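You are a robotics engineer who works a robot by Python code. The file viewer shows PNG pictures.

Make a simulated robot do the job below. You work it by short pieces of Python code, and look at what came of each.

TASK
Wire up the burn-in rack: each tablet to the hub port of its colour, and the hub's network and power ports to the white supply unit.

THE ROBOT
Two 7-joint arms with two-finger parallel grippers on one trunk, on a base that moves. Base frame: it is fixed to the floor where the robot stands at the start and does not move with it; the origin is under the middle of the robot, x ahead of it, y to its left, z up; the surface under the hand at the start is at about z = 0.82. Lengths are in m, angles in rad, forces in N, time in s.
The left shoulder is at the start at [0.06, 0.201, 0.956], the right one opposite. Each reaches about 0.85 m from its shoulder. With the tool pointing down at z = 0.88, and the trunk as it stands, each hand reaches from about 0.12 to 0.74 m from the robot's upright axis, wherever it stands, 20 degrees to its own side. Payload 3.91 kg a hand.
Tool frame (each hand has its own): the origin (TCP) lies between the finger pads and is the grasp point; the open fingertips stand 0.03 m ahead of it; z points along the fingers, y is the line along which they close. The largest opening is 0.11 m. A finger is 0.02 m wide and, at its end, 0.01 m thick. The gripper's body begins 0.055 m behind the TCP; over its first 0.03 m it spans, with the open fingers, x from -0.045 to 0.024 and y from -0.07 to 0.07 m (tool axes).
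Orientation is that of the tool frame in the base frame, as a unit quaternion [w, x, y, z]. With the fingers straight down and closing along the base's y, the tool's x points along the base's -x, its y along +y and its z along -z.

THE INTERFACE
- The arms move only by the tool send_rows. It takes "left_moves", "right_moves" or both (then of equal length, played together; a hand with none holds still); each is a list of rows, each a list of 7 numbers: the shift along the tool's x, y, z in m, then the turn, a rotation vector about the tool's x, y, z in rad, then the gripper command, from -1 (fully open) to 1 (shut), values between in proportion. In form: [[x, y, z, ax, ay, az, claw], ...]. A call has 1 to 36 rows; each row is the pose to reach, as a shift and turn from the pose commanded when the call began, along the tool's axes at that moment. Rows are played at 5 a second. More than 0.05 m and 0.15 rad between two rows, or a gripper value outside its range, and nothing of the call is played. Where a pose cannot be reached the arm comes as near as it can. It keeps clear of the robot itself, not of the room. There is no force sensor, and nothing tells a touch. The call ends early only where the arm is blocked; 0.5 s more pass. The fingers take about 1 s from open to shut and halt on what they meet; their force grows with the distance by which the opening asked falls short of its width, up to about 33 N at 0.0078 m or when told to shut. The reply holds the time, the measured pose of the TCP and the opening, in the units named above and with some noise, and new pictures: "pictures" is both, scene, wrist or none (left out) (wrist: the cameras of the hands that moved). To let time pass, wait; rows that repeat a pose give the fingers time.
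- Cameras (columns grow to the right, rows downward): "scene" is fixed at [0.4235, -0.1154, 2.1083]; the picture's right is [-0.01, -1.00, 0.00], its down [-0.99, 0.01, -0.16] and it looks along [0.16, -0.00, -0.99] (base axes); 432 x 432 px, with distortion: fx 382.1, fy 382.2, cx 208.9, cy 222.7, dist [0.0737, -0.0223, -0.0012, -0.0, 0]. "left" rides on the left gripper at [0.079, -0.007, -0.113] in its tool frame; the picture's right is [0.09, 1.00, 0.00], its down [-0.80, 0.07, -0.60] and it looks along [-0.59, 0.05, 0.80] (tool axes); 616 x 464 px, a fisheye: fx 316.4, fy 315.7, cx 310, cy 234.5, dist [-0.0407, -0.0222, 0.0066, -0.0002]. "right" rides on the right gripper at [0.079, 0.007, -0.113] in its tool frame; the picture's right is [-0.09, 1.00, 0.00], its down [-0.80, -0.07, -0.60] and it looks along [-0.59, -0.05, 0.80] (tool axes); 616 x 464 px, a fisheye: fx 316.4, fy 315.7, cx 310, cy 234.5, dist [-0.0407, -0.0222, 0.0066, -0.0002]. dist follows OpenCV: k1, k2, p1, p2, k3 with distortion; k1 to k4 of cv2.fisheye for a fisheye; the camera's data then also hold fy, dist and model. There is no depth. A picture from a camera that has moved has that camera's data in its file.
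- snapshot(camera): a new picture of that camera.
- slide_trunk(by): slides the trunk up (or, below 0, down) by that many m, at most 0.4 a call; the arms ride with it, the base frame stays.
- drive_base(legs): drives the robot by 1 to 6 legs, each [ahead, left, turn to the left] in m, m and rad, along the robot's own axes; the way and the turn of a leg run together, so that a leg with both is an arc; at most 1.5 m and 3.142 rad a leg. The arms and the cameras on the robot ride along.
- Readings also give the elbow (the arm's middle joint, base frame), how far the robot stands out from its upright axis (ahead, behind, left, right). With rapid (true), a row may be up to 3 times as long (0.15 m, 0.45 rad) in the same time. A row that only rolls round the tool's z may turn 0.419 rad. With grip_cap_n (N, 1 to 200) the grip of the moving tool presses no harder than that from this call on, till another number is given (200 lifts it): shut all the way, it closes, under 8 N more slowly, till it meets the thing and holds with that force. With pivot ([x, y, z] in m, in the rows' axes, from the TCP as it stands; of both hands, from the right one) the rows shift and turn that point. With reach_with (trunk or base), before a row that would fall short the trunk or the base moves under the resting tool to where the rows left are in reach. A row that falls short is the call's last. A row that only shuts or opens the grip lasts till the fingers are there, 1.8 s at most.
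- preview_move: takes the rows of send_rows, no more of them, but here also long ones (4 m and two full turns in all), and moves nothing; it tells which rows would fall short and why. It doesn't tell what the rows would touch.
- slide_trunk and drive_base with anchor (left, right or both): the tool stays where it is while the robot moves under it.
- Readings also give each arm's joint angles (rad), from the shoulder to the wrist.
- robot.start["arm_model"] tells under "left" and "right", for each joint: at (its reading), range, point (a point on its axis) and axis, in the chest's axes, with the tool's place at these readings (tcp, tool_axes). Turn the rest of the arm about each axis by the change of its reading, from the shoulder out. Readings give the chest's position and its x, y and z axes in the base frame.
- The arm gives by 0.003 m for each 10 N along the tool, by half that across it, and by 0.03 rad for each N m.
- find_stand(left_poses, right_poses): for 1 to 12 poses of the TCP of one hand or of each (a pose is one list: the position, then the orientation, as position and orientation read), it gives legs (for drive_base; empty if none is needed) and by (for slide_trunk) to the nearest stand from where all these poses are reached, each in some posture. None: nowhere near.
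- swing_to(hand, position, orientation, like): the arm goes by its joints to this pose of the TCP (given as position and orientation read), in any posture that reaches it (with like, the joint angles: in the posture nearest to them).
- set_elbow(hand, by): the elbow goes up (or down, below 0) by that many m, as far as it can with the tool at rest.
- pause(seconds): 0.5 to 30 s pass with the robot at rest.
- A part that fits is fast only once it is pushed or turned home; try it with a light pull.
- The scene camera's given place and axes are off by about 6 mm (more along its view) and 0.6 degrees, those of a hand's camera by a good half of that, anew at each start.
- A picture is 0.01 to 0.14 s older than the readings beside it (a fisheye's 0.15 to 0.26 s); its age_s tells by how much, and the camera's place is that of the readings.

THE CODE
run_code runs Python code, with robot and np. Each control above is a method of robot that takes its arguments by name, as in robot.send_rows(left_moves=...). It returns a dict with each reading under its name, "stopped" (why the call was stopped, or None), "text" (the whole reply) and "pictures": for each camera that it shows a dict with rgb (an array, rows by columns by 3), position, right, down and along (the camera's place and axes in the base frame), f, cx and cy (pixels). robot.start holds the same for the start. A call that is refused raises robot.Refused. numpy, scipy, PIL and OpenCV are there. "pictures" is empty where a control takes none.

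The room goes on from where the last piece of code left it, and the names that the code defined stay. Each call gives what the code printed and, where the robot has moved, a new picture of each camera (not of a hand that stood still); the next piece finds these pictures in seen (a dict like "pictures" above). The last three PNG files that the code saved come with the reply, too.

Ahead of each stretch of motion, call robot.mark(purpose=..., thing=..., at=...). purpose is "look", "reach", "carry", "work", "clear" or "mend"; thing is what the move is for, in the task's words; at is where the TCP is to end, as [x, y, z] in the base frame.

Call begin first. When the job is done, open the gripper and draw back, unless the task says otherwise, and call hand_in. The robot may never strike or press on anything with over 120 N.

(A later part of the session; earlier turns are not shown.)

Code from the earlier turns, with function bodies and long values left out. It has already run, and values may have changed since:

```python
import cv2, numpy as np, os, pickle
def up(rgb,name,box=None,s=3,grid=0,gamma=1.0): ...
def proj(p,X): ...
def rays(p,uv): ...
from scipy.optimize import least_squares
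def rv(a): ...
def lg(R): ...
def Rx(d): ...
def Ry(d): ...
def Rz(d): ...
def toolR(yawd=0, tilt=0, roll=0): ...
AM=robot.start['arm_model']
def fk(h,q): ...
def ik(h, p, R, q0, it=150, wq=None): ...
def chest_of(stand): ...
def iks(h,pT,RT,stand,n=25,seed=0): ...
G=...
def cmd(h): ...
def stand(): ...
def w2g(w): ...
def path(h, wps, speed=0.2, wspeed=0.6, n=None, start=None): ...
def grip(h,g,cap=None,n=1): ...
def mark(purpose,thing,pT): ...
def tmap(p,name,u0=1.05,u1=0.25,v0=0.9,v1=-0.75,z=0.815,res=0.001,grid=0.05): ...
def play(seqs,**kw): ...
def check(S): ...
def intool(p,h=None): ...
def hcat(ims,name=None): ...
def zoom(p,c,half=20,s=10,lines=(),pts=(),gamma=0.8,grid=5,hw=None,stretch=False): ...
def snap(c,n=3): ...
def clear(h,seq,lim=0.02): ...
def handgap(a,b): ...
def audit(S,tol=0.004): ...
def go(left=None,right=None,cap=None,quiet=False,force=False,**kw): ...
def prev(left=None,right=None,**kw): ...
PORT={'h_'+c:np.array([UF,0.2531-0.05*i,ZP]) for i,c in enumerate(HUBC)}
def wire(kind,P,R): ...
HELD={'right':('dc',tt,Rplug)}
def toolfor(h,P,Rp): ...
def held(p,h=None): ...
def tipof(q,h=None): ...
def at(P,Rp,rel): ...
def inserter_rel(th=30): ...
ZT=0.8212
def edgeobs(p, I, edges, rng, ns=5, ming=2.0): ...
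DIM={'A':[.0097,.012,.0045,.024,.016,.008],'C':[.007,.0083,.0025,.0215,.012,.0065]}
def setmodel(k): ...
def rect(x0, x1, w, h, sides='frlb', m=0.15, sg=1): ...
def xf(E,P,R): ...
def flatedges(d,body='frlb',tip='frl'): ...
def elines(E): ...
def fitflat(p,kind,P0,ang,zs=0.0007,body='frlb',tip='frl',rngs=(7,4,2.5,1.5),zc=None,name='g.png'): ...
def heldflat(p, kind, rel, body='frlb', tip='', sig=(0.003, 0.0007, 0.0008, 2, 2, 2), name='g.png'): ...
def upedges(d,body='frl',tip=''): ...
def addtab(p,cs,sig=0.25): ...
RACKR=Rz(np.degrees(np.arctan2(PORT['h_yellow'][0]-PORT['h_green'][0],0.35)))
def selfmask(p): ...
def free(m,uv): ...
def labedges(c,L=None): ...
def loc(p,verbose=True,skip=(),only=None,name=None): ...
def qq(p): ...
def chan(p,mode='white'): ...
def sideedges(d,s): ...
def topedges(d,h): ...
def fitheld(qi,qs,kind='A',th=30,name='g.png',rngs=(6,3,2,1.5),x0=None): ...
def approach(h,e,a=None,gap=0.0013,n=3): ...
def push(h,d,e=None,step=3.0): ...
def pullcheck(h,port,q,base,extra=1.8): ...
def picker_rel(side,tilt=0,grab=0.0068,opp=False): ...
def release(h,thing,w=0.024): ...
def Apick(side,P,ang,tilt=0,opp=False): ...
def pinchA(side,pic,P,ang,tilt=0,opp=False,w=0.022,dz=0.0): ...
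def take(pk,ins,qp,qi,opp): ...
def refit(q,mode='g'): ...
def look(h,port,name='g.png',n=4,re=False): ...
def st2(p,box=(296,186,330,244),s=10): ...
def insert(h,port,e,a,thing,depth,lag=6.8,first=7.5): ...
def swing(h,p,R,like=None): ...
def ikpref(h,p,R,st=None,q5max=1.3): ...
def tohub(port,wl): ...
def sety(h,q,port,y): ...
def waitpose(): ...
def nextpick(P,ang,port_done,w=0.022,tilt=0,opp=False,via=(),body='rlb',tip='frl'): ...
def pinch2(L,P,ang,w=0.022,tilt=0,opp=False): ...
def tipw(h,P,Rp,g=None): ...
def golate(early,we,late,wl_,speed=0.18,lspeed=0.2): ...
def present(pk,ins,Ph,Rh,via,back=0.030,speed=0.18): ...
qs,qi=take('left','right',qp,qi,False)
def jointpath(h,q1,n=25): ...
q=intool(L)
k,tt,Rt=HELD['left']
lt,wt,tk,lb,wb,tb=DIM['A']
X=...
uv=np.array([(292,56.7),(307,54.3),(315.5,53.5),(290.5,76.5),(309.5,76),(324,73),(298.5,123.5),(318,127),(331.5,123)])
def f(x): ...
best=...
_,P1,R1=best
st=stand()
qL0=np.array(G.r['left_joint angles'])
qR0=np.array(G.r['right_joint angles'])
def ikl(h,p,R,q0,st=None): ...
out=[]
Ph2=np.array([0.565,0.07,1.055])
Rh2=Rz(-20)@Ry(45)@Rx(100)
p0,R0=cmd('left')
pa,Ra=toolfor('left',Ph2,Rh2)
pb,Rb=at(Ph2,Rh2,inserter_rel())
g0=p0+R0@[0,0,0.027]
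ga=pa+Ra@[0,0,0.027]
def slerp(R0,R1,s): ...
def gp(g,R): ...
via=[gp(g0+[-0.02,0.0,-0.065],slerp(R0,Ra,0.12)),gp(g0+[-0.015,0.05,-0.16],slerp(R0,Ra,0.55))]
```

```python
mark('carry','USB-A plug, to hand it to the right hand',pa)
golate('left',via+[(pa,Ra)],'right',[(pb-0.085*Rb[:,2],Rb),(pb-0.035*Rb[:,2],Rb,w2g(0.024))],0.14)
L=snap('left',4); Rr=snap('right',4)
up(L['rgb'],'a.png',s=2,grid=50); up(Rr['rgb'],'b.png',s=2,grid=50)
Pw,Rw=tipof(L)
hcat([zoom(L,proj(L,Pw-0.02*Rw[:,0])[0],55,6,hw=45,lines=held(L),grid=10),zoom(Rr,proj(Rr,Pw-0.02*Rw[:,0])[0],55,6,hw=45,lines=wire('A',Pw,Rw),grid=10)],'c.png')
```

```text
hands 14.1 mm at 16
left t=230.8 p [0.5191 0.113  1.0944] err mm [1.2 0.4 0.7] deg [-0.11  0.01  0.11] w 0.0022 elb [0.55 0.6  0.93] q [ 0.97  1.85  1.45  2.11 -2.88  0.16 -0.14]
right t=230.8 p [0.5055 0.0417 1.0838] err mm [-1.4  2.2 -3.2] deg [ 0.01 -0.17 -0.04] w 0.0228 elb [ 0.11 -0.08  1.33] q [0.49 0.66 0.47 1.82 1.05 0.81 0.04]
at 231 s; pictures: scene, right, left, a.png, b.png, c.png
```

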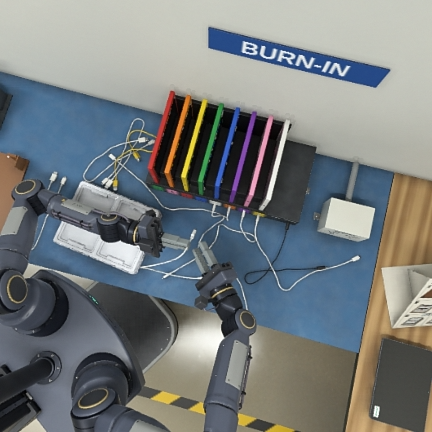

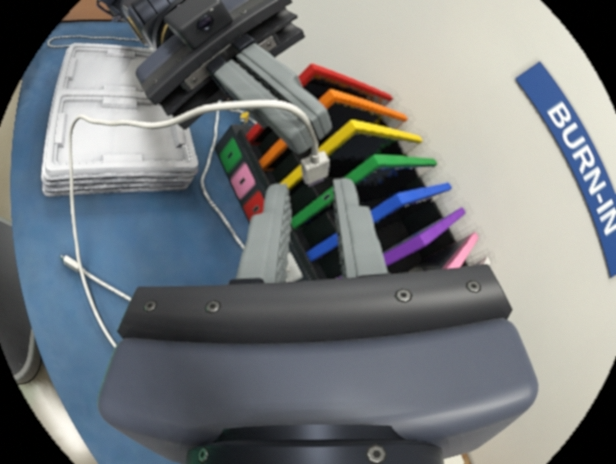

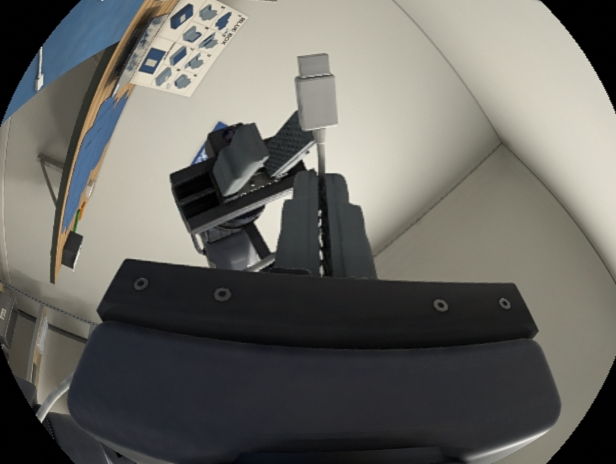

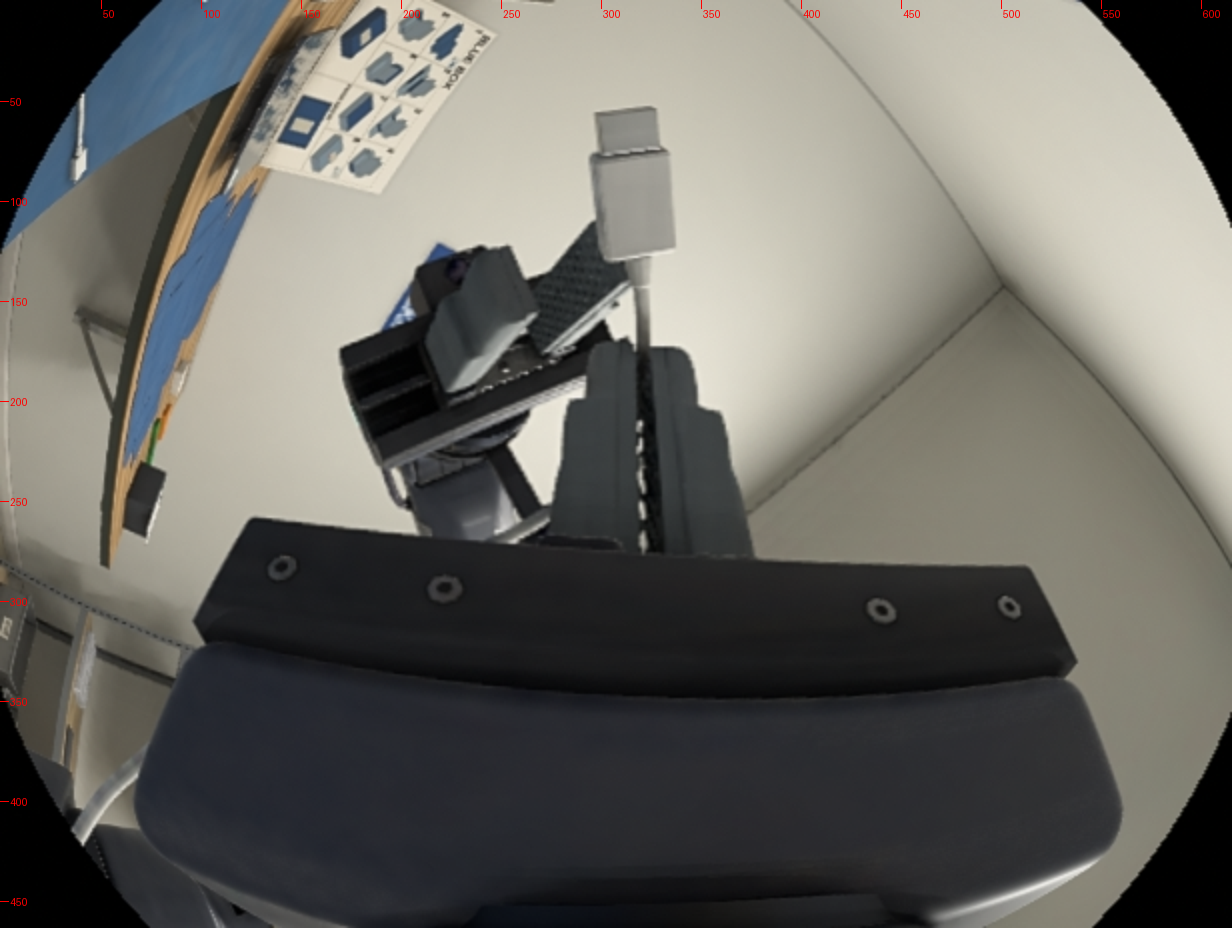

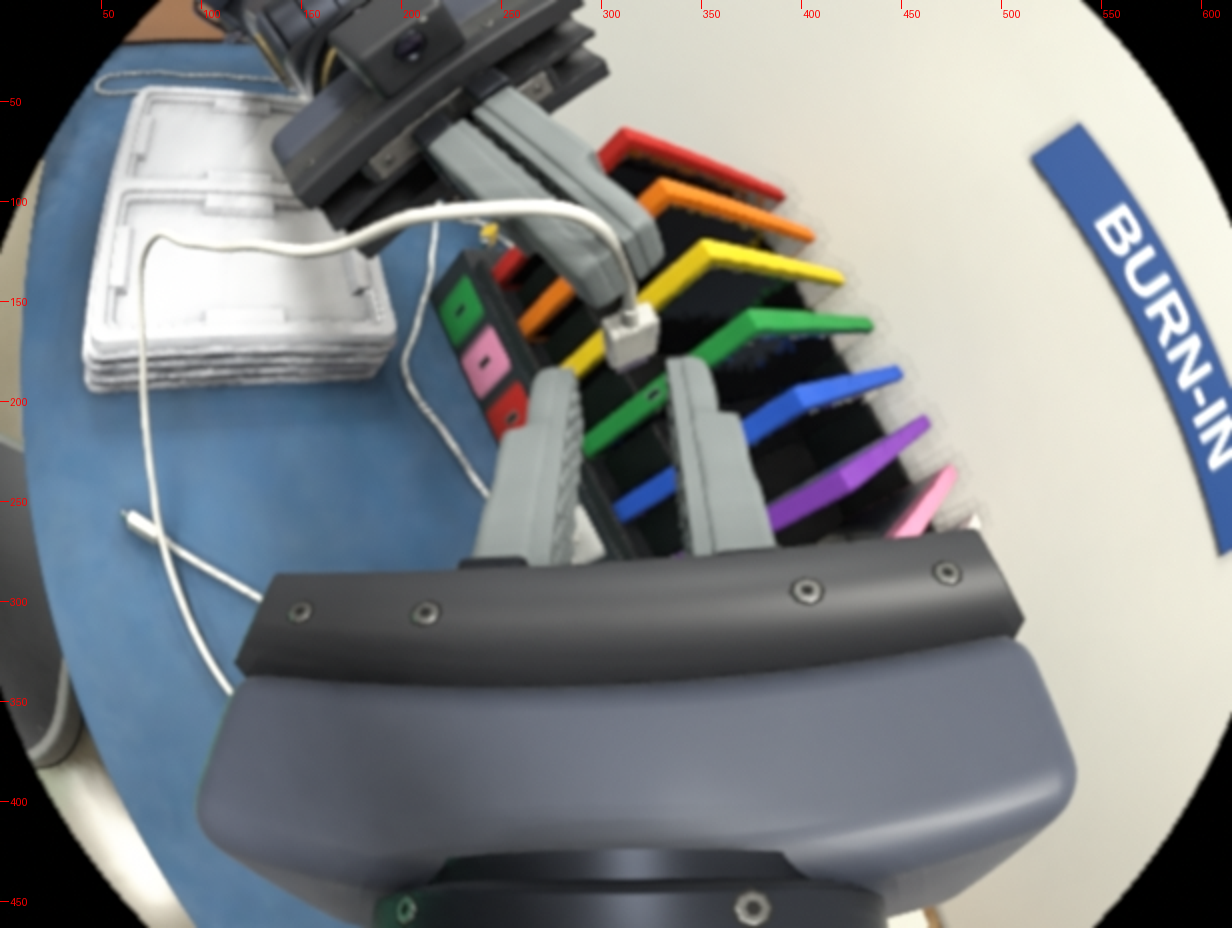

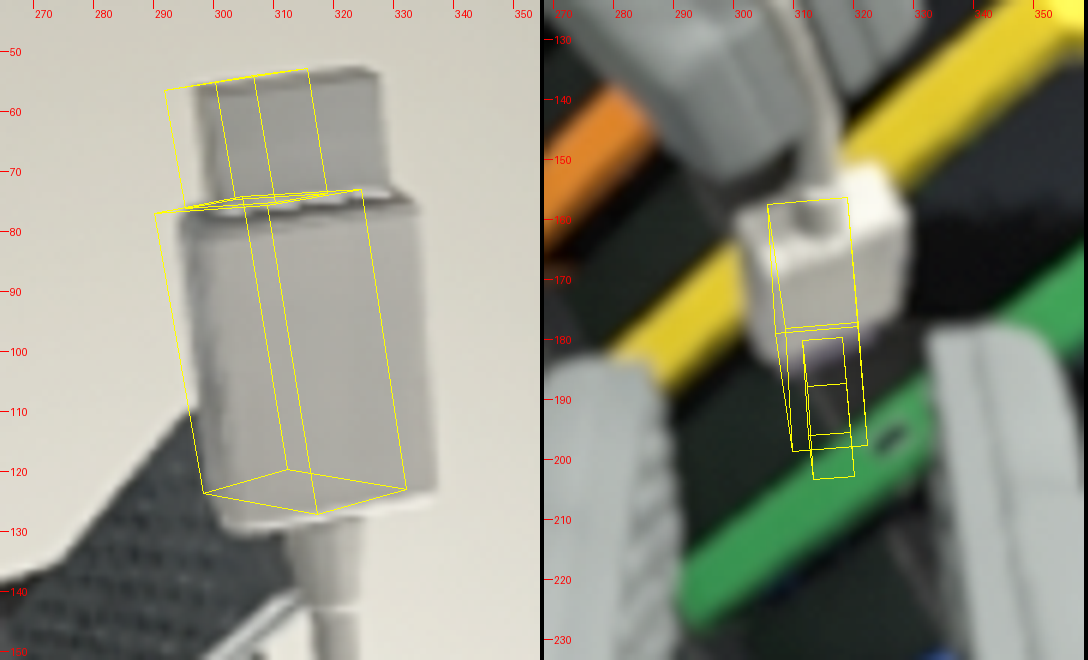

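```python
q=intool(L)
zoom(q,(315,100),55,8,hw=35,grid=5,stretch=True).save('a.png')
qi=loc(Rr)
zoom(qi,(314,170),26,14,hw=24,grid=5).save('b.png')
tmap(snap('scene',4),'c.png',u0=1.0,u1=0.25,v0=0.9,v1=-0.5,z=ZT,res=0.001)
```

```text
loc 129 right tool-cmd [-1.71  0.99 -2.78] [-0.06 -0.05 -0.08] {'h_pink': 0.4} edges 12 med 0.11
at 231 s; pictures: a.png, b.png, c.png
```

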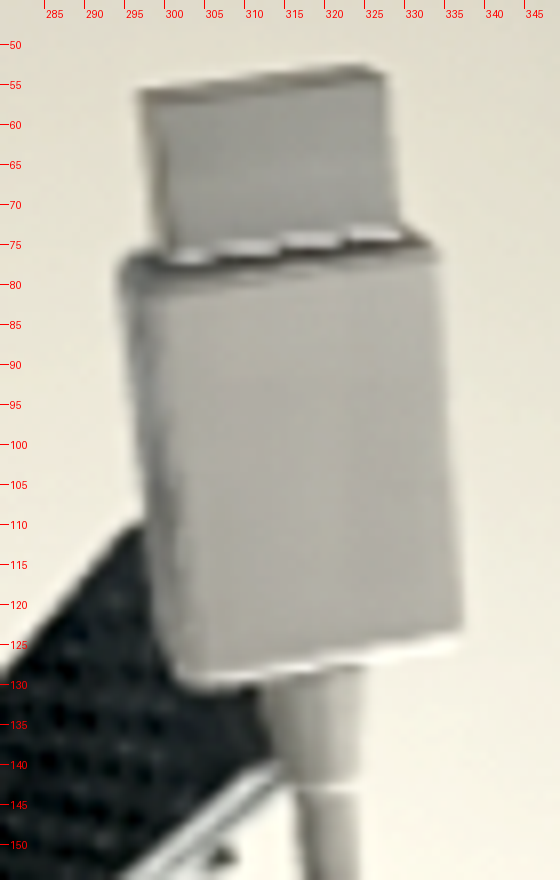

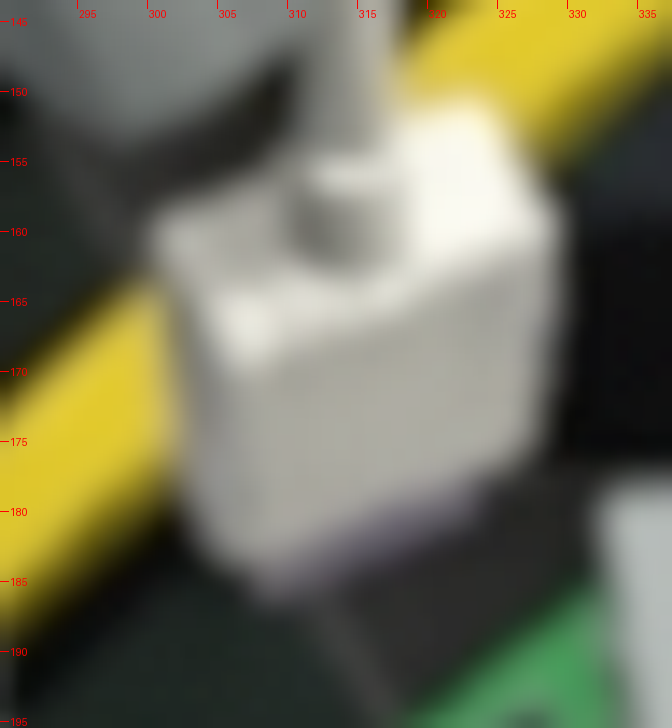

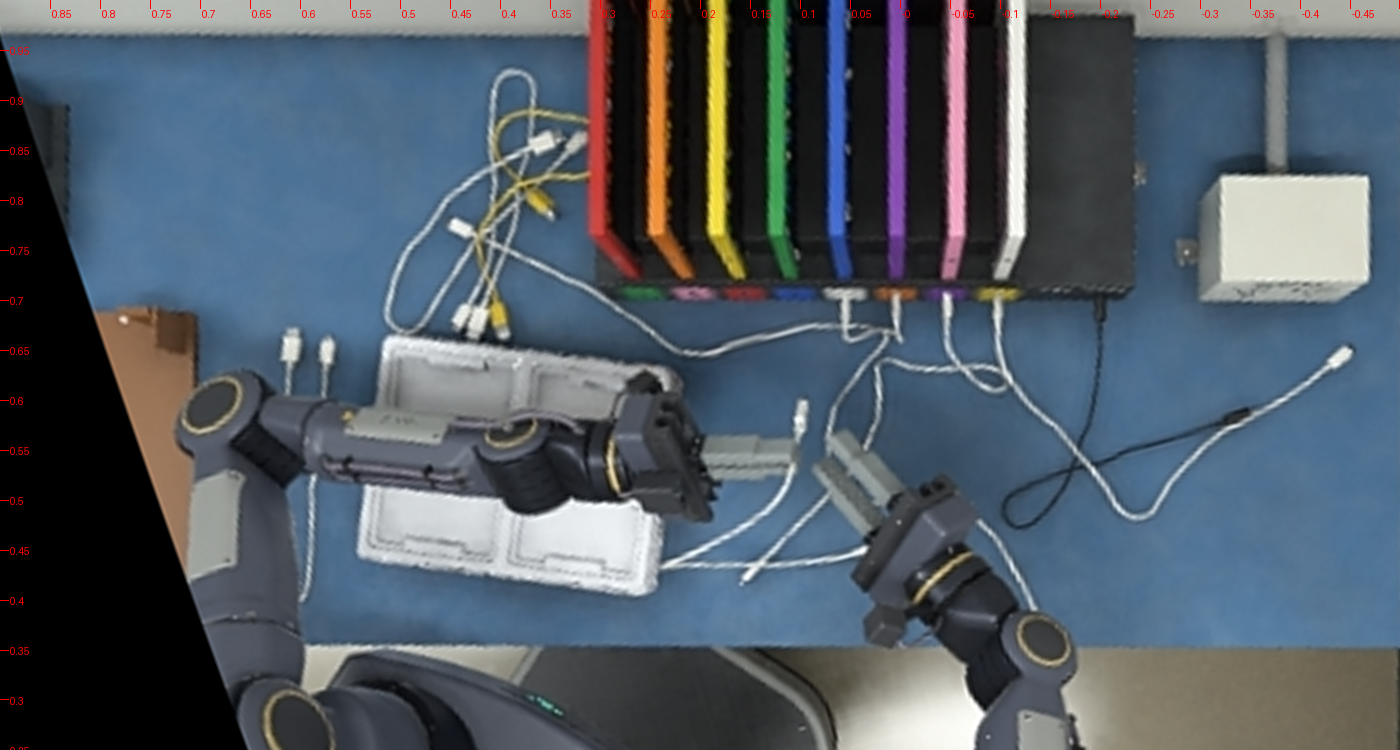

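```python
XL=np.array([[0,tk/2,-wt/2],[0,tk/2,wt/2],[0,-tk/2,-wt/2],[0,-tk/2,wt/2],[-lt,tb/2,-wb/2],[-lt,tb/2,wb/2],[-lt,-tb/2,-wb/2],[-lt-lb,tb/2,-wb/2],[-lt-lb,tb/2,wb/2]])
uvL=np.array([(298,57.5),(328,54.3),(296.3,55.7),(325.5,52.5),(298.5,80),(334.5,76),(294,77),(303,130.5),(337.5,125)])
XR=np.array([[-lt-lb,tb/2,-wb/2],[-lt-lb,tb/2,wb/2],[-lt-lb,-tb/2,wb/2],[-lt-lb,-tb/2,-wb/2],[-lt,-tb/2,-wb/2],[-lt,-tb/2,wb/2]])
uvR=np.array([(299.7,159.5),(323.5,149.7),(330,159),(307,169),(308.5,186),(328,176)])
tL,RL=L['T']
def f(x):
    R=Rt@rv(x[3:6]); P=tt+x[:3]
    return np.r_[(proj(q,XL@R.T+P)-uvL).ravel(),(proj(qi,(XR@R.T+P)@RL.T+tL+x[6:9])-uvR).ravel(),x[6:9]/0.002]
s=least_squares(f,np.r_[0,-.008,0,0.2,0,0,0,0,0]); R1=Rt@rv(s.x[3:6]); P1=tt+s.x[:3]; print(s.cost,P1,np.degrees(s.x[3:6]),s.x[6:],np.round(s.fun,1))
HELD['left']=('A',P1,R1); Pw=tL+s.x[6:9]+RL@P1; Rw=RL@R1; print(Pw,Rw)
hcat([zoom(q,(315,100),55,6,hw=35,lines=wire('A',P1,R1)),zoom(qi,(314,175),36,9,hw=24,lines=wire('A',Pw,Rw))],'a.png')
for th in (30,26,22):
    pb,Rb=at(Pw,Rw,inserter_rel(th)); print(th,pb,Rb[:,2],[round(handgap((tL+s.x[6:9],RL,w2g(0.002)),(pb,Rb,w2g(w)))*1e3,1) for w in (0.02,0.016,0.008)],ikl('right',pb,Rb,G.r['right_joint angles']),clear('right',[(pb,Rb,.6)]))
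```

```text
4.419486658601398 [ 0.0664 -0.0093  0.0248] [11.5692  9.3864  3.2162] [0.0002 0.0016 0.0004] [ 0.2 -0.3 -0.1 -0.3  0.2  0.3 -0.2  0.4 -1.4  0.2  0.4 -0.3  0.2 -0.1 -0.  -0.   0.8  0.3  0.5  0.   0.2 -0.6 -0.1  0.3 -0.9  1.  -0.7 -0.3  1.2 -0.3  0.1
  0.8  0.2]
[0.5684 0.0792 1.0564] [[ 0.7064  0.0812  0.7032]
 [-0.0986  0.995  -0.0159]
 [-0.701  -0.0581  0.7108]]
30 [0.5561 0.0824 1.0954] [-0.2558 -0.0355 -0.9661] [np.float64(13.3), np.float64(13.5), np.float64(14.6)] (array([-0.4325,  0.9854,  0.1386,  0.9062, -0.4452,  1.7113,  0.1303]), np.float64(3.0126615041543356e-05), np.float64(0.29581540474479606), array([0.299 , 0.0768, 1.3306])) {}
26 [0.5578 0.0823 1.095 ] [-0.3224 -0.0289 -0.9462] [np.float64(15.2), np.float64(15.3), np.float64(16.3)] (array([-0.4346,  1.0474,  0.1404,  0.8065, -0.4472,  1.814 ,  0.1131]), np.float64(3.757690317419132e-05), np.float64(0.19315683329035171), array([0.3131, 0.0808, 1.3157])) {}
22 [0.5596 0.0821 1.0945] [-0.3874 -0.0222 -0.9217] [np.float64(17.2), np.float64(17.3), np.float64(18.2)] (array([-0.4393,  1.114 ,  0.1355,  0.6984, -0.4483,  1.9185,  0.0912]), np.float64(9.947380186405878e-06), np.float64(0.08864745150348785), array([0.3273, 0.0862, 1.299 ])) {}
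at 231 s; pictures: a.png
```

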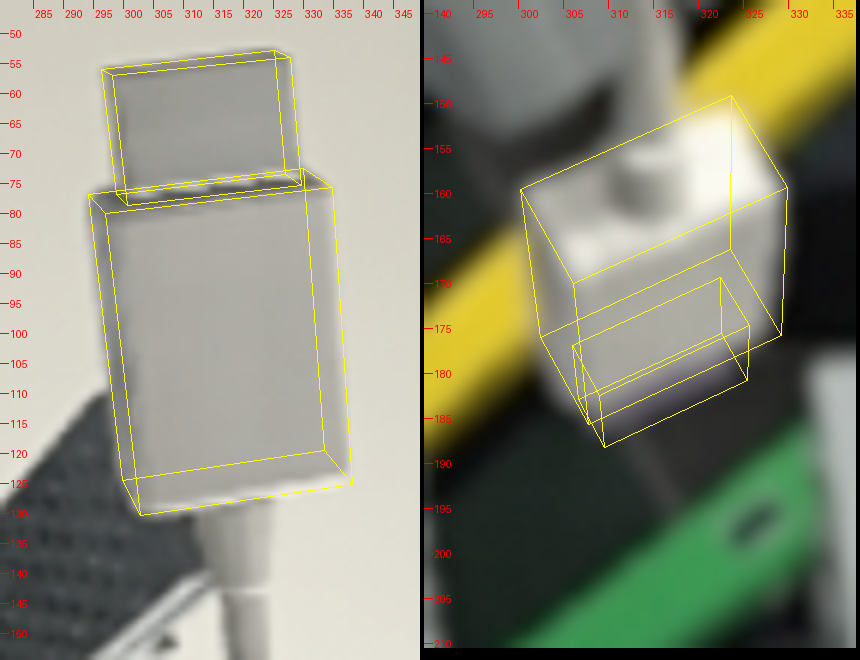

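```python
pb,Rb=at(Pw,Rw,inserter_rel()); p0,R0=cmd('right')
Rm=slerp(R0,Rb,0.5); cb=Pw-0.021*Rw[:,0]
pm=cb-0.072*Rm[:,2]
wr=[(pm,Rm),(pb-0.03*Rb[:,2],Rb,w2g(0.022))]
if prev(right=wr,speed=0.15):
    mark('reach','USB-A plug body, from the left hand',pb)
    go(right=wr,speed=0.15)
    L=snap('left',4); Rr=snap('right',4); qi=loc(Rr); q=intool(L)
    hcat([zoom(q,(315,100),55,6,hw=45,lines=wire('A',P1,R1)),zoom(qi,proj(qi,Pw-0.02*Rw[:,0])[0],36,9,hw=30,lines=wire('A',Pw,Rw))],'a.png')
```

```text
18 rows: every row is in reach  hands 12.0 mm at 1
clear:  hands 12.0 mm at 1
right t=235.5 p [0.5636 0.085  1.1247] err mm [-0.1  1.5  0.3] deg [-0.23 -0.14 -0.08] w 0.0228 elb [0.3  0.09 1.33] q [-0.48  0.98  0.1   0.81 -0.42  1.79  0.1 ]
loc 132 right tool-cmd [ 0.53  1.81 -0.59] [-0.15 -0.14  0.1 ] {'h_green': 0.3, 'h_pink': 0.4} edges 35 med 0.16
at 236 s; pictures: scene, right, a.png
```

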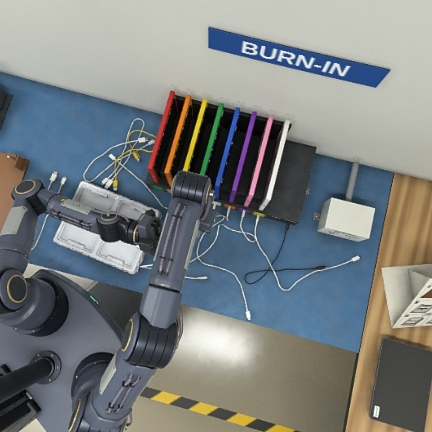

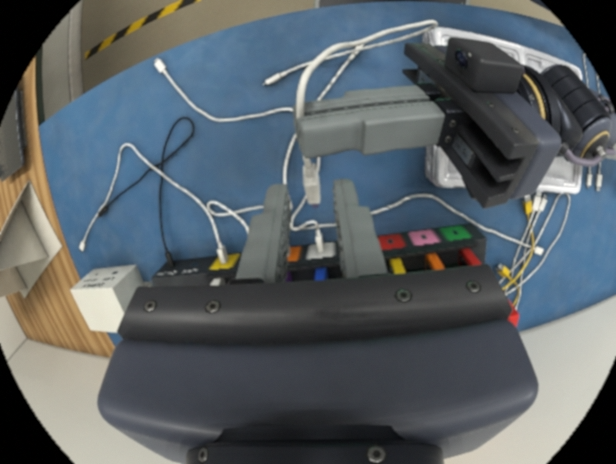

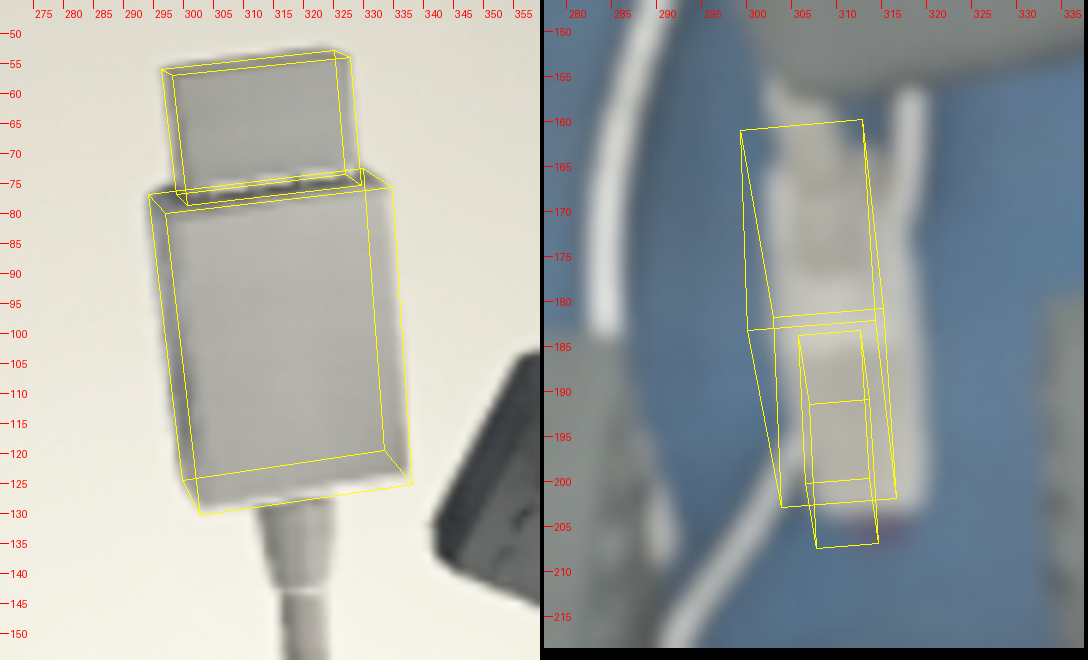

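```python
c0=Pw-0.02*Rw[:,0]; uv0=proj(qi,c0)[0]; d=np.linalg.norm(c0-qi['position'])
Pw2=Pw+(qi['position']+rays(qi,uv0+[3.2,1.8])[0]*d-c0); print(Pw2-Pw)
pb,Rb=at(Pw2,Rw,inserter_rel()); pb=pb-(qi['T'][0]-qi['cmd'][0]); Rb=qi['cmd'][1]@qi['T'][1].T@Rb
mark('reach','USB-A plug body, from the left hand',pb)
go(right=[(pb-0.015*Rb[:,2],Rb),(pb,Rb,w2g(0.018))],speed=0.06)
grip('right',1.0)
assert 0.005<G.r['right_grip_width']<0.009
p0,R0=cmd('left'); mark('clear','USB-A plug, handed to the right hand',p0-0.035*R0[:,2]); HELD.pop('left')
play({'left':[(p0,R0,w2g(0.014))]})
go(left=[(p0-0.035*R0[:,2],R0,w2g(0.022))],speed=0.08)
L=snap('left',5); Rr=snap('right',5); qi=loc(Rr)
up(L['rgb'],'a.png',s=2,grid=50)
x=fitheld(qi,L,name='b.png'); print(HELD)
```

```text
[0.0014 0.0018 0.0001]
clear:  hands 14.6 mm at 2
right t=236.7 p [0.5569 0.084  1.0961] err mm [0.  1.6 0. ] deg [-0.27 -0.04  0.12] w 0.0178 elb [0.3  0.08 1.34] q [-0.45  0.96  0.09  0.93 -0.41  1.7   0.12]
right t=237.5 p [0.557 0.084 1.096] err mm [ 0.1  1.6 -0.1] deg [-0.17  0.08  0.1 ] w 0.0068 elb [0.3  0.08 1.34] q [-0.45  0.97  0.09  0.93 -0.41  1.7   0.12]
clear:  hands 14.1 mm at 0
left t=240.1 p [0.5174 0.1464 1.0845] err mm [-0.3 -0.1 -0.7] deg [-0.12  0.32 -0.1 ] w 0.0220 elb [0.53 0.64 0.93] q [ 1.1   1.82  1.41  2.18 -2.81  0.11 -0.21]
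loc 134 right tool-cmd [-1.25  0.7   0.1 ] [-0.29 -0.04  0.26] {'h_green': 0.4, 'h_pink': 0.4, 'h_red': 0.3} edges 39 med 0.20
fit [ 0.0012 -0.0001  0.0008 -0.0285 -2.6906 -0.0113] sd [0.0002 0.0001 0.0001 0.2009 0.5259 0.1993] n 19 edge res {'0.0': 0.38, '0.1': 0.19, '0.2': 0.29, '0.3': 0.18, '1.0': 0.04, '1.1': 0.6, '1.2': -0.11}
{'right': ('A', array([-0.0235, -0.0001,  0.0346]), array([[-0.8885,  0.0001, -0.4588],
       [-0.0002,  1.    ,  0.0005],
       [ 0.4588,  0.0005, -0.8885]]))}
at 240 s; pictures: scene, right, left, a.png, b.png
```

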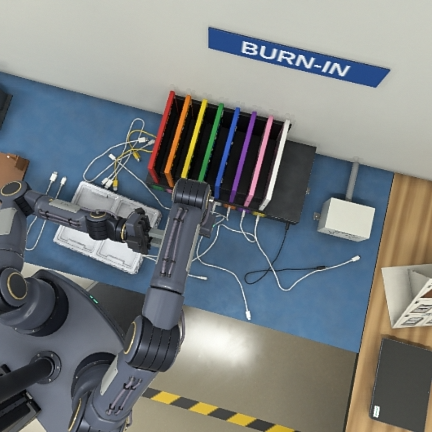

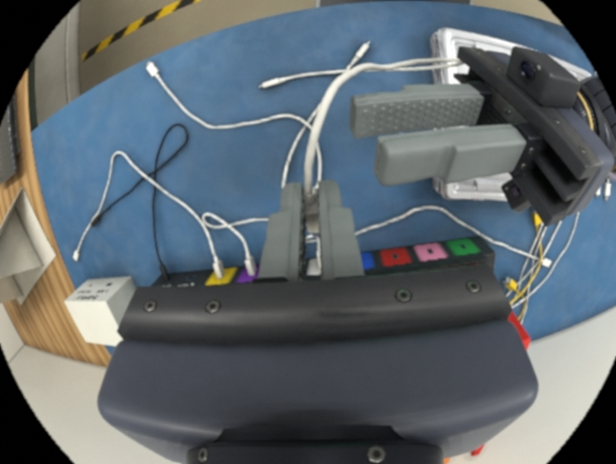

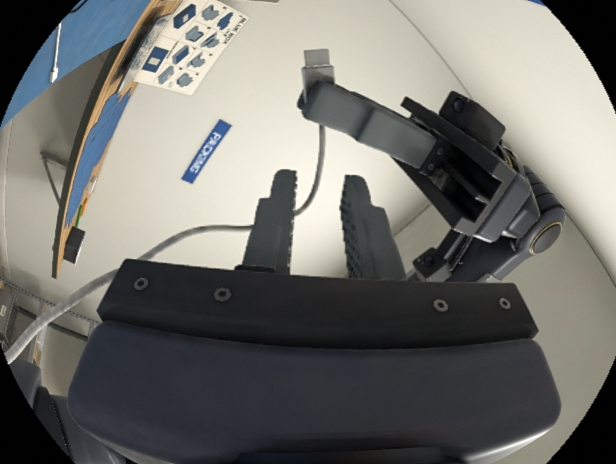

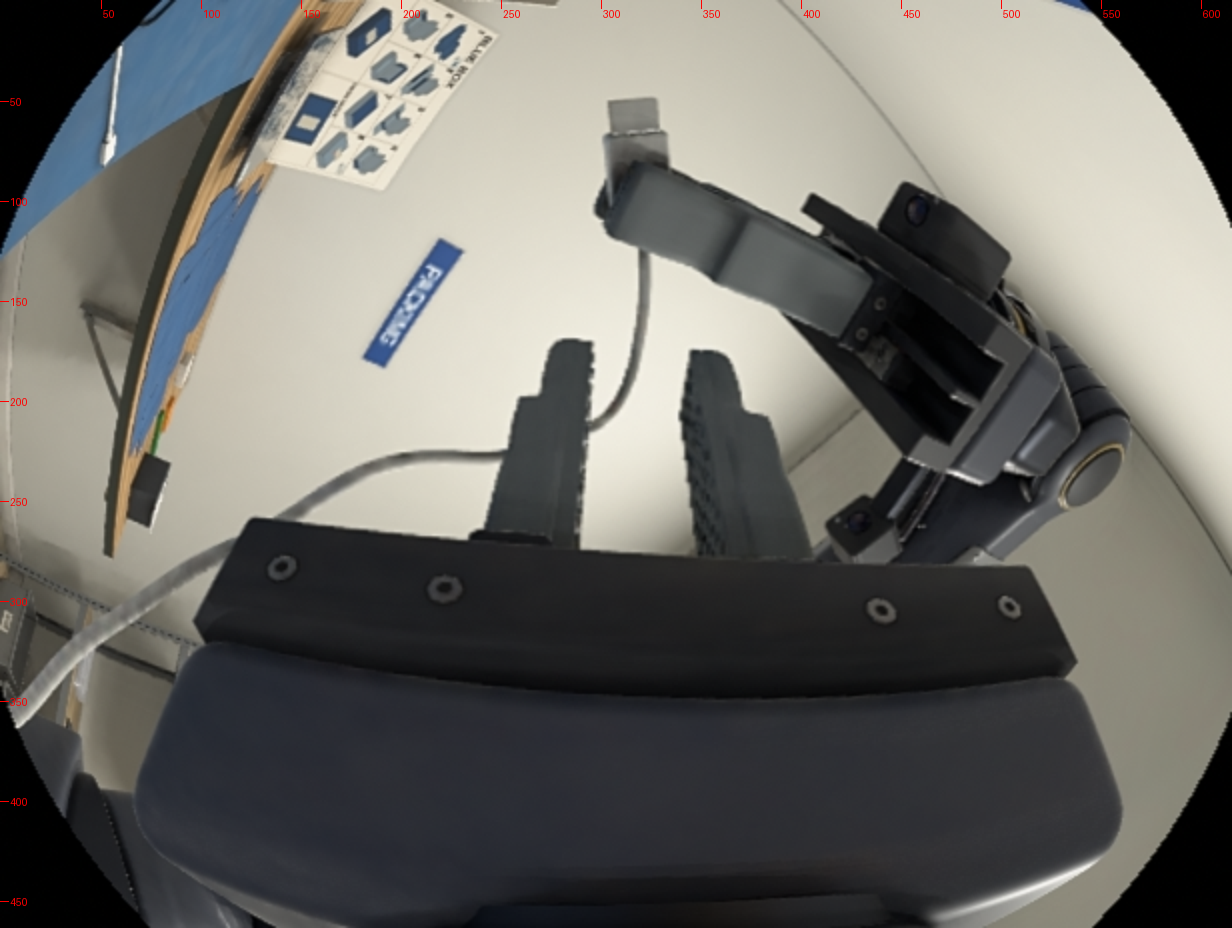

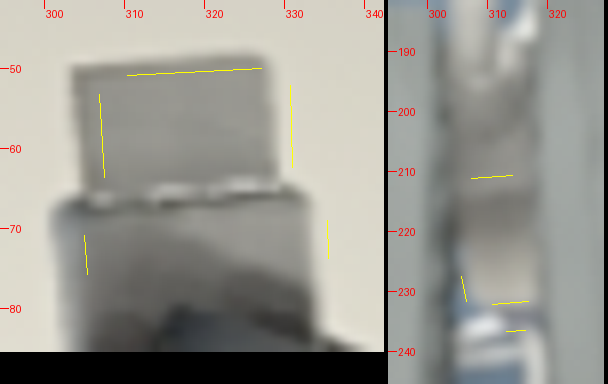

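```python
old_s=qs; old_i=loc(G.pics[qs['id']+1]); print(old_s['id'],old_s['cam'],old_i['cam'],old_i['w'])
def fing(t,R,w,dy=0.006):
    y=w/2+dy
    return [np.array([t+R@[sx*0.01,y,z0],t+R@[sx*0.01,y,z1]]) for sx in(-1,1) for z0,z1 in[(0.0,0.03)]]+[np.array([t+R@[-.01,y,.03],t+R@[.01,y,.03]])]
ims=[]
for ps,pi in ((old_s,old_i),(L,qi)):
    t,R=pi['T']; ims.append(zoom(ps,proj(ps,t+R@[-0.005,0,0.022])[0],50,7,hw=45,lines=fing(t,R,pi['w'])+[(l,(255,0,0)) for l in fing(t,R,pi['w'],0.01)],grid=10,gamma=0.6))
hcat(ims,'a.png')
```

```text
loc 101 right tool-cmd [-1.09 -0.43  1.17] [-0.26 -0.11 -0.03] {'h_red': 0.1, 'h_blue': 0.3, 't_white': 0.1} edges 77 med 0.11
100 left right 0.0068
at 240 s; pictures: a.png
```

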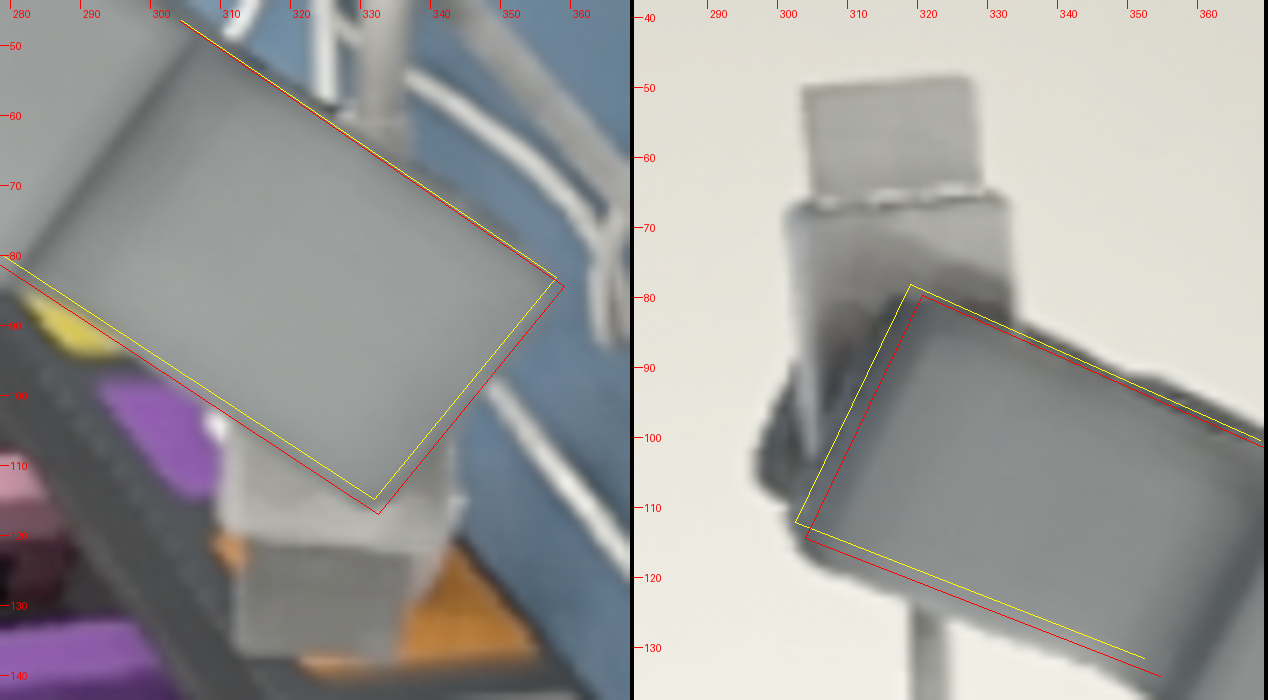

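```python
_sideedges=sideedges
def sideedges(d,s): return [(a,b,c,SGN[0]) for a,b,c,sg in _sideedges(d,s)]
SGN=[-1]
L2=dict(L); L2['position']=L['position']+0.0005*(-L['down'])
x=fitheld(qi,L2,name='b.png'); print(HELD)
SGN=[1]
```

```text
fit [ 0.0027 -0.0002 -0.0003 -0.0515 -2.1397 -0.0007] sd [0.0001 0.0001 0.0001 0.2045 0.4787 0.1988] n 22 edge res {'0.0': 0.84, '0.1': 0.21, '0.2': 0.23, '0.3': 0.76, '1.0': 0.11, '1.1': 0.96, '1.2': -0.09, '1.3': -0.04}
{'right': ('A', array([-0.0242, -0.0002,  0.0363]), array([[-0.8841,  0.0004, -0.4673],
       [ 0.    ,  1.    ,  0.0009],
       [ 0.4673,  0.0008, -0.8841]]))}
at 240 s; pictures: b.png
```

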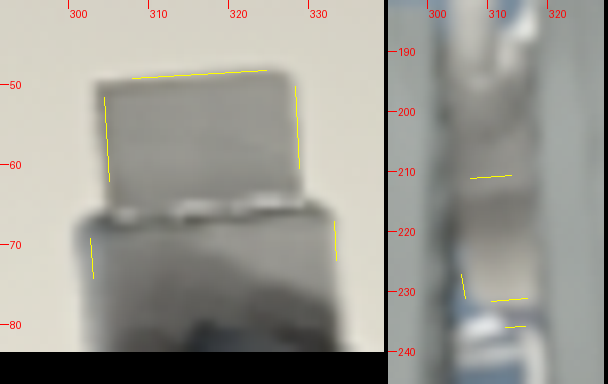

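```python
P5=np.array([0.863,0.337,ZT+0.004]); a5=-75
pg,Rg=Apick('left',P5,a5,0,False); pre=pg+[-0.01,0.02,0.10]
print(pg,clear('left',[(pg,Rg,w2g(0.022))],0.04))
o=iks('left',pre,Rg,stand(),n=30)
for m,q_,el in o[:12]:
    seq,els=jointpath('left',q_); print(round(m,2),np.round(q_,2),np.round(el,2),'minelb',np.round(els[:,2].min(),2),audit({'left':seq}))
```

```text
[0.8638 0.3339 0.8512] {'finger-table': (np.float64(0.0), 0), 'finger-hub': (np.float64(32.0), 0), 'body-wall': (np.float64(35.4), 0), 'body-hub': (np.float64(25.2), 0), 'body-tablets': (np.float64(14.5), 0)}
0.75 [ 0.16  1.04 -0.25  0.79 -0.13  1.23 -0.98] [0.57 0.45 1.26] minelb 0.93 (False, " left {'body-tray': (np.float64(-29.9), 8), 'finger-table': (np.float64(-60.6), 10), 'body-table': (np.float64(-60.6), 15), 'finger-tray': (np.float64(16.6), 8), 'body-hub': (np.float64(-13.9), 15), 'body-tablets': (np.float64(2.5), 14)} hands 11.9 mm at 1")
0.75 [ 0.08  1.07 -0.49  0.79  0.09  1.23 -1.07] [0.57 0.42 1.26] minelb 0.93 (False, " left {'body-tray': (np.float64(-29.8), 5), 'body-table': (np.float64(-60.6), 9), 'finger-table': (np.float64(-60.6), 8), 'body-hub': (np.float64(-4.1), 14), 'body-tablets': (np.float64(10.4), 14)} hands 15.0 mm at 1")
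0.75 [ 0.18  1.04 -0.21  0.79 -0.16  1.24 -0.97] [0.58 0.45 1.26] minelb 0.93 (False, " left {'body-tray': (np.float64(-29.9), 12), 'finger-table': (np.float64(-60.6), 8), 'body-table': (np.float64(-60.6), 10), 'finger-tray': (np.float64(14.6), 8), 'body-hub': (np.float64(-16.5), 15), 'body-tablets': (np.float64(0.4), 14)} hands 11.6 mm at 1")
0.75 [ 0.05  1.08 -0.59  0.79  0.19  1.24 -1.11] [0.56 0.41 1.26] minelb 0.93 (False, " left {'body-tray': (np.float64(-30.0), 5), 'body-table': (np.float64(-60.6), 17), 'finger-table': (np.float64(-60.6), 18), 'body-hub': (np.float64(-3.2), 14), 'body-tablets': (np.float64(15.0), 14)} hands 16.9 mm at 1")
0.75 [ 0.25  1.03 -0.03  0.79 -0.33  1.25 -0.9 ] [0.58 0.47 1.25] minelb 0.93 (False, " left {'body-tray': (np.float64(-29.9), 10), 'body-table': (np.float64(-60.5), 10), 'finger-table': (np.float64(-60.6), 8), 'finger-tray': (np.float64(3.2), 9), 'body-hub': (np.float64(-34.0), 14), 'body-tablets': (np.float64(-6.4), 14)} hands 11.2 mm at 1")
0.75 [ 0.06  1.08 -0.54  0.78  0.15  1.24 -1.09] [0.57 0.42 1.26] minelb 0.93 (False, " left {'body-tray': (np.float64(-30.0), 9), 'body-table': (np.float64(-60.6), 10), 'finger-table': (np.float64(-60.6), 7), 'body-hub': (np.float64(-2.0), 14), 'body-tablets': (np.float64(12.7), 14)} hands 16.0 mm at 1")
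0.75 [ 0.13  1.05 -0.35  0.78 -0.04  1.23 -1.02] [0.57 0.44 1.26] minelb 0.93 (False, " left {'body-tray': (np.float64(-29.9), 6), 'body-table': (np.float64(-60.6), 12), 'finger-table': (np.float64(-60.6), 17), 'body-hub': (np.float64(-8.0), 14), 'body-tablets': (np.float64(5.9), 14)} hands 13.0 mm at 1")
0.75 [ 0.19  1.04 -0.19  0.78 -0.19  1.24 -0.96] [0.58 0.45 1.26] minelb 0.93 (False, " left {'body-tray': (np.float64(-29.9), 7), 'finger-table': (np.float64(-60.6), 16), 'body-table': (np.float64(-60.5), 13), 'finger-tray': (np.float64(13.3), 8), 'body-hub': (np.float64(-18.2), 15), 'body-tablets': (np.float64(-0.6), 14)} hands 11.5 mm at 1")
0.74 [ 0.3   1.03  0.11  0.78 -0.46  1.27 -0.86] [0.59 0.48 1.25] minelb 0.93 (False, " left {'body-tray': (np.float64(-29.9), 9), 'finger-table': (np.float64(-60.6), 18), 'body-table': (np.float64(-55.1), 12), 'finger-tray': (np.float64(-2.4), 9), 'body-hub': (np.float64(-36.0), 15), 'body-tablets': (np.float64(-12.3), 14), 'finger-hub': (np.float64(6.5), 15)} hands 12.0 mm at 1")
0.73 [ 0.3   1.03  0.12  0.78 -0.46  1.27 -0.86] [0.59 0.48 1.25] minelb 0.93 (False, " left {'body-tray': (np.float64(-29.6), 10), 'finger-table': (np.float64(-60.6), 18), 'body-table': (np.float64(-54.1), 12), 'finger-tray': (np.float64(-2.6), 9), 'body-hub': (np.float64(-37.4), 14), 'body-tablets': (np.float64(-12.6), 14), 'finger-hub': (np.float64(5.3), 15)} hands 12.1 mm at 1")
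0.73 [-0.03  1.15 -0.88  0.79  0.47  1.27 -1.22] [0.56 0.38 1.25] minelb 0.93 (False, " left {'body-tray': (np.float64(-30.0), 8), 'finger-table': (np.float64(-60.6), 18), 'body-table': (np.float64(-60.6), 17), 'body-hub': (np.float64(11.2), 14)} hands 22.8 mm at 1")
0.72 [ 0.32  1.03  0.18  0.79 -0.52  1.28 -0.83] [0.59 0.49 1.24] minelb 0.93 (False, " left {'body-tray': (np.float64(-29.9), 10), 'finger-table': (np.float64(-60.6), 9), 'body-table': (np.float64(-48.2), 12), 'finger-tray': (np.float64(-3.7), 9), 'body-hub': (np.float64(-37.3), 15), 'body-tablets': (np.float64(-15.4), 14), 'finger-hub': (np.float64(-2.2), 15)} hands 12.4 mm at 1")
at 240 s; pictures: none, as the robot has not moved
```

```python
res_=[]
for Pm in [(0.70,0.40,1.15),(0.75,0.42,1.2),(0.65,0.35,1.25),(0.7,0.4,1.3)]:
    for yw,tl in [(-75,30),(-75,50),(-50,40),(-40,60)]:
        Rm=toolR(yw,tl)
        for m,q_,el in [x for x in iks('left',Pm,Rm,stand(),n=10) if x[1][5]>0.1 and abs(x[1][4])<1.7 and x[0]>0.2][:4]:
            seq,els=jointpath('left',q_,15); zmin=min(s[0][2] for s in seq)
            res_.append((round(zmin,3),Pm,yw,tl,q_,round(els[:,2].min(),2)))
res_.sort(key=lambda a:-a[0])
for r_ in res_[:10]:
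    seq,els=jointpath('left',r_[4]); print(r_[:4],np.round(r_[4],2),r_[5],audit({'left':seq}))
```

```text
(np.float64(0.97), (0.65, 0.35, 1.25), -40, 60) [ 0.53 -0.25  0.44  2.04  0.27  0.3  -0.59] 0.93 (True, ' hands 24.3 mm at 2')
(np.float64(0.944), (0.65, 0.35, 1.25), -40, 60) [ 0.15 -0.22  0.13  2.04 -0.13  0.29 -0.23] 0.93 (True, ' hands 26.1 mm at 0')
(np.float64(0.933), (0.7, 0.4, 1.3), -40, 60) [ 0.53 -0.2   0.28  1.79  0.36  0.54 -0.76] 0.93 (True, " left {'finger-tablets': (np.float64(17.7), 15), 'body-tablets': (np.float64(16.4), 14)} hands 22.1 mm at 1")
(np.float64(0.915), (0.65, 0.35, 1.25), -75, 30) [ 0.51  0.06  0.49  1.52  0.    1.2  -0.83] 0.93 (False, " left {'finger-tray': (np.float64(19.1), 10), 'body-tablets': (np.float64(-4.7), 14), 'finger-tablets': (np.float64(2.8), 13)} hands 16.4 mm at 2")
(np.float64(0.911), (0.65, 0.35, 1.25), -40, 60) [-0.36 -0.23 -0.28  2.04 -0.56  0.33  0.16] 0.93 (True, ' hands 26.1 mm at 0')
(np.float64(0.906), (0.7, 0.4, 1.15), -50, 40) [ 0.61  0.04  0.31  1.86  0.17  0.6  -0.83] 0.93 (True, " left {'finger-tray': (np.float64(11.6), 11)} hands 22.8 mm at 1")
(np.float64(0.901), (0.75, 0.42, 1.2), -40, 60) [ 0.55  0.01  0.13  1.87  0.86  0.38 -1.4 ] 0.93 (True, " left {'finger-tray': (np.float64(7.0), 11)} hands 23.8 mm at 1")
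(np.float64(0.897), (0.7, 0.4, 1.3), -40, 60) [-0.08 -0.2  -0.22  1.79  0.04  0.51 -0.5 ] 0.93 (True, " left {'finger-tray': (np.float64(14.2), 11), 'finger-tablets': (np.float64(0.7), 16), 'body-tablets': (np.float64(15.0), 15)} hands 24.3 mm at 1")
(np.float64(0.896), (0.65, 0.35, 1.25), -40, 60) [-0.73 -0.28 -0.57  2.04 -0.83  0.4   0.39] 0.93 (True, ' hands 26.1 mm at 0')
(np.float64(0.894), (0.65, 0.35, 1.25), -75, 50) [ 0.49 -0.05  0.25  1.71  0.5   0.98 -1.26] 0.93 (True, " left {'finger-tray': (np.float64(-1.6), 10)} hands 19.5 mm at 1")
at 240 s; pictures: none, as the robot has not moved
```

```python
def jointpath2(h,q0,q1,n=20,g=None):
    c,C=chest_of(stand()); out=[]; el=[]
    for s in np.linspace(0,1,n):
        p,R,P,A=fk(h,q0+(q1-q0)*s); out.append((C@p+c,C@R,G.grip[h] if g is None else g)); el.append(C@P[3]+c)
    return out,np.array(el)
p0,R0=cmd('left')
o0=[x for x in iks('left',p0,R0,stand(),n=40) if x[1][5]<0 and x[1][4]<0]
o0.sort(key=lambda x:-x[2][2])
pre=pg+[-0.02,0.05,0.16]
o1=[x for x in iks('left',pre,Rg,stand(),n=20) if x[1][5]>0 and abs(x[1][4])<1]
for a in o0[::max(1,len(o0)//5)]:
    print('from',np.round(a[1],2),np.round(a[2],2))
    for b in o1[:2]:
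        seq,els=jointpath2('left',a[1],b[1]); print('   to',np.round(b[1],2),round(min(s[0][2] for s in seq),3),audit({'left':seq}))
```

```text
from [-0.28  0.87 -0.37  2.17 -0.95 -1.68 -0.88] [0.49 0.39 1.34]
   to [ 0.14  0.9  -0.3   0.86 -0.11  1.3  -1.03] 0.958 (False, " left {'body-tablets': (np.float64(-54.2), 9), 'finger-tablets': (np.float64(-87.3), 8)} hands 10.5 mm at 1")
   to [ 0.17  0.89 -0.23  0.86 -0.16  1.3  -1.01] 0.958 (False, " left {'body-tablets': (np.float64(-52.3), 9), 'finger-tablets': (np.float64(-88.3), 8)} hands 10.0 mm at 1")
from [ 0.17  0.83  0.14  2.17 -1.1  -1.37 -1.07] [0.55 0.48 1.31]
   to [ 0.14  0.9  -0.3   0.86 -0.11  1.3  -1.03] 0.929 (False, " left {'body-tablets': (np.float64(-46.4), 8), 'finger-tablets': (np.float64(-81.2), 7), 'finger-hub': (np.float64(10.2), 10)} hands 13.3 mm at 1")
   to [ 0.17  0.89 -0.23  0.86 -0.16  1.3  -1.01] 0.932 (False, " left {'body-tablets': (np.float64(-47.8), 8), 'finger-tablets': (np.float64(-82.9), 7), 'finger-hub': (np.float64(13.3), 11)} hands 12.9 mm at 1")
from [-2.17 -1.42 -1.99  2.17 -1.23 -0.42 -1.56] [0.58 0.65 1.07]
   to [ 0.14  0.9  -0.3   0.86 -0.11  1.3  -1.03] 1.011 (True, ' hands 23.3 mm at 0')
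   to [ 0.17  0.89 -0.23  0.86 -0.16  1.3  -1.01] 1.011 (True, ' hands 23.3 mm at 0')
from [-2.16 -1.44 -1.98  2.17 -1.22 -0.4  -1.58] [0.58 0.65 1.06]
   to [ 0.14  0.9  -0.3   0.86 -0.11  1.3  -1.03] 1.011 (True, ' hands 23.3 mm at 0')
   to [ 0.17  0.89 -0.23  0.86 -0.16  1.3  -1.01] 1.011 (True, ' hands 23.3 mm at 0')
from [ 1.09  1.78  1.39  2.17 -0.02 -0.1  -2.97] [0.54 0.64 0.95]
   to [ 0.14  0.9  -0.3   0.86 -0.11  1.3  -1.03] 0.777 (False, " left {'body-tray': (np.float64(-29.9), 8), 'body-table': (np.float64(-58.4), 9), 'finger-table': (np.float64(-60.6), 11), 'finger-tray': (np.float64(-25.7), 11), 'body-hub': (np.float64(-34.6), 13), 'body-tablets': (np.float64(-17.3), 12), 'finger-hub': (np.float64(-14.8), 13)} hands 17.1 mm at 1")
   to [ 0.17  0.89 -0.23  0.86 -0.16  1.3  -1.01] 0.785 (False, " left {'body-tray': (np.float64(-30.0), 9), 'body-table': (np.float64(-52.2), 9), 'finger-table': (np.float64(-60.6), 11), 'finger-tray': (np.float64(-24.8), 11), 'body-hub': (np.float64(-35.3), 13), 'body-tablets': (np.float64(-23.4), 13), 'finger-hub': (np.float64(-18.4), 14)} hands 15.9 mm at 1")
at 240 s; pictures: none, as the robot has not moved
```

```python
p0,R0=cmd('left')
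Rw1=toolR(-150,0,0)@np.eye(3); Rw1=Rx(-35)@Rw1
print(Rw1, np.degrees(np.linalg.norm(lg(Rw1@R0.T))))
pre=pg+[-0.02,0.04,0.12]
wl=[(p0+[0.02,0.06,0.05],slerp(R0,Rw1,0.5)),(np.array([0.60,0.31,1.15]),Rw1),(np.array([0.76,0.42,1.08]),toolR(-95,5)),(pre,Rg,w2g(0.026))]
prev(left=wl,speed=0.2)
p1,R1_=toolfor('right',PORT['h_blue']-[0.005,0,0],RACKR)
wr=[(p1+[-0.06,-0.01,0.07],Rz(2)@R1_),(p1,R1_)]
a=path('left',wl,speed=0.2); b=path('right',wr,speed=0.17); print(len(a),len(b))
for n in (4,7,10):
    S={'left':a,'right':[(*cmd('right'),G.grip['right'])]*n+b}; print(n,check(S),audit(S))
```

```text
[[ 0.866   0.5     0.    ]
 [ 0.4096 -0.7094 -0.5736]
 [-0.2868  0.4967 -0.8192]] 69.27716078780303
25 rows: every row is in reach  hands 23.8 mm at 3
25 11
4 (True, '25 rows: every row is in reach') (True, " right {'finger-table': (np.float64(18.5), 14)} hands 20.0 mm at 4")
7 (True, '25 rows: every row is in reach') (True, " right {'finger-table': (np.float64(18.5), 17)} hands 23.8 mm at 3")
10 (True, '25 rows: every row is in reach') (True, " right {'finger-table': (np.float64(18.5), 20)} hands 23.8 mm at 3")
at 240 s; pictures: scene
```

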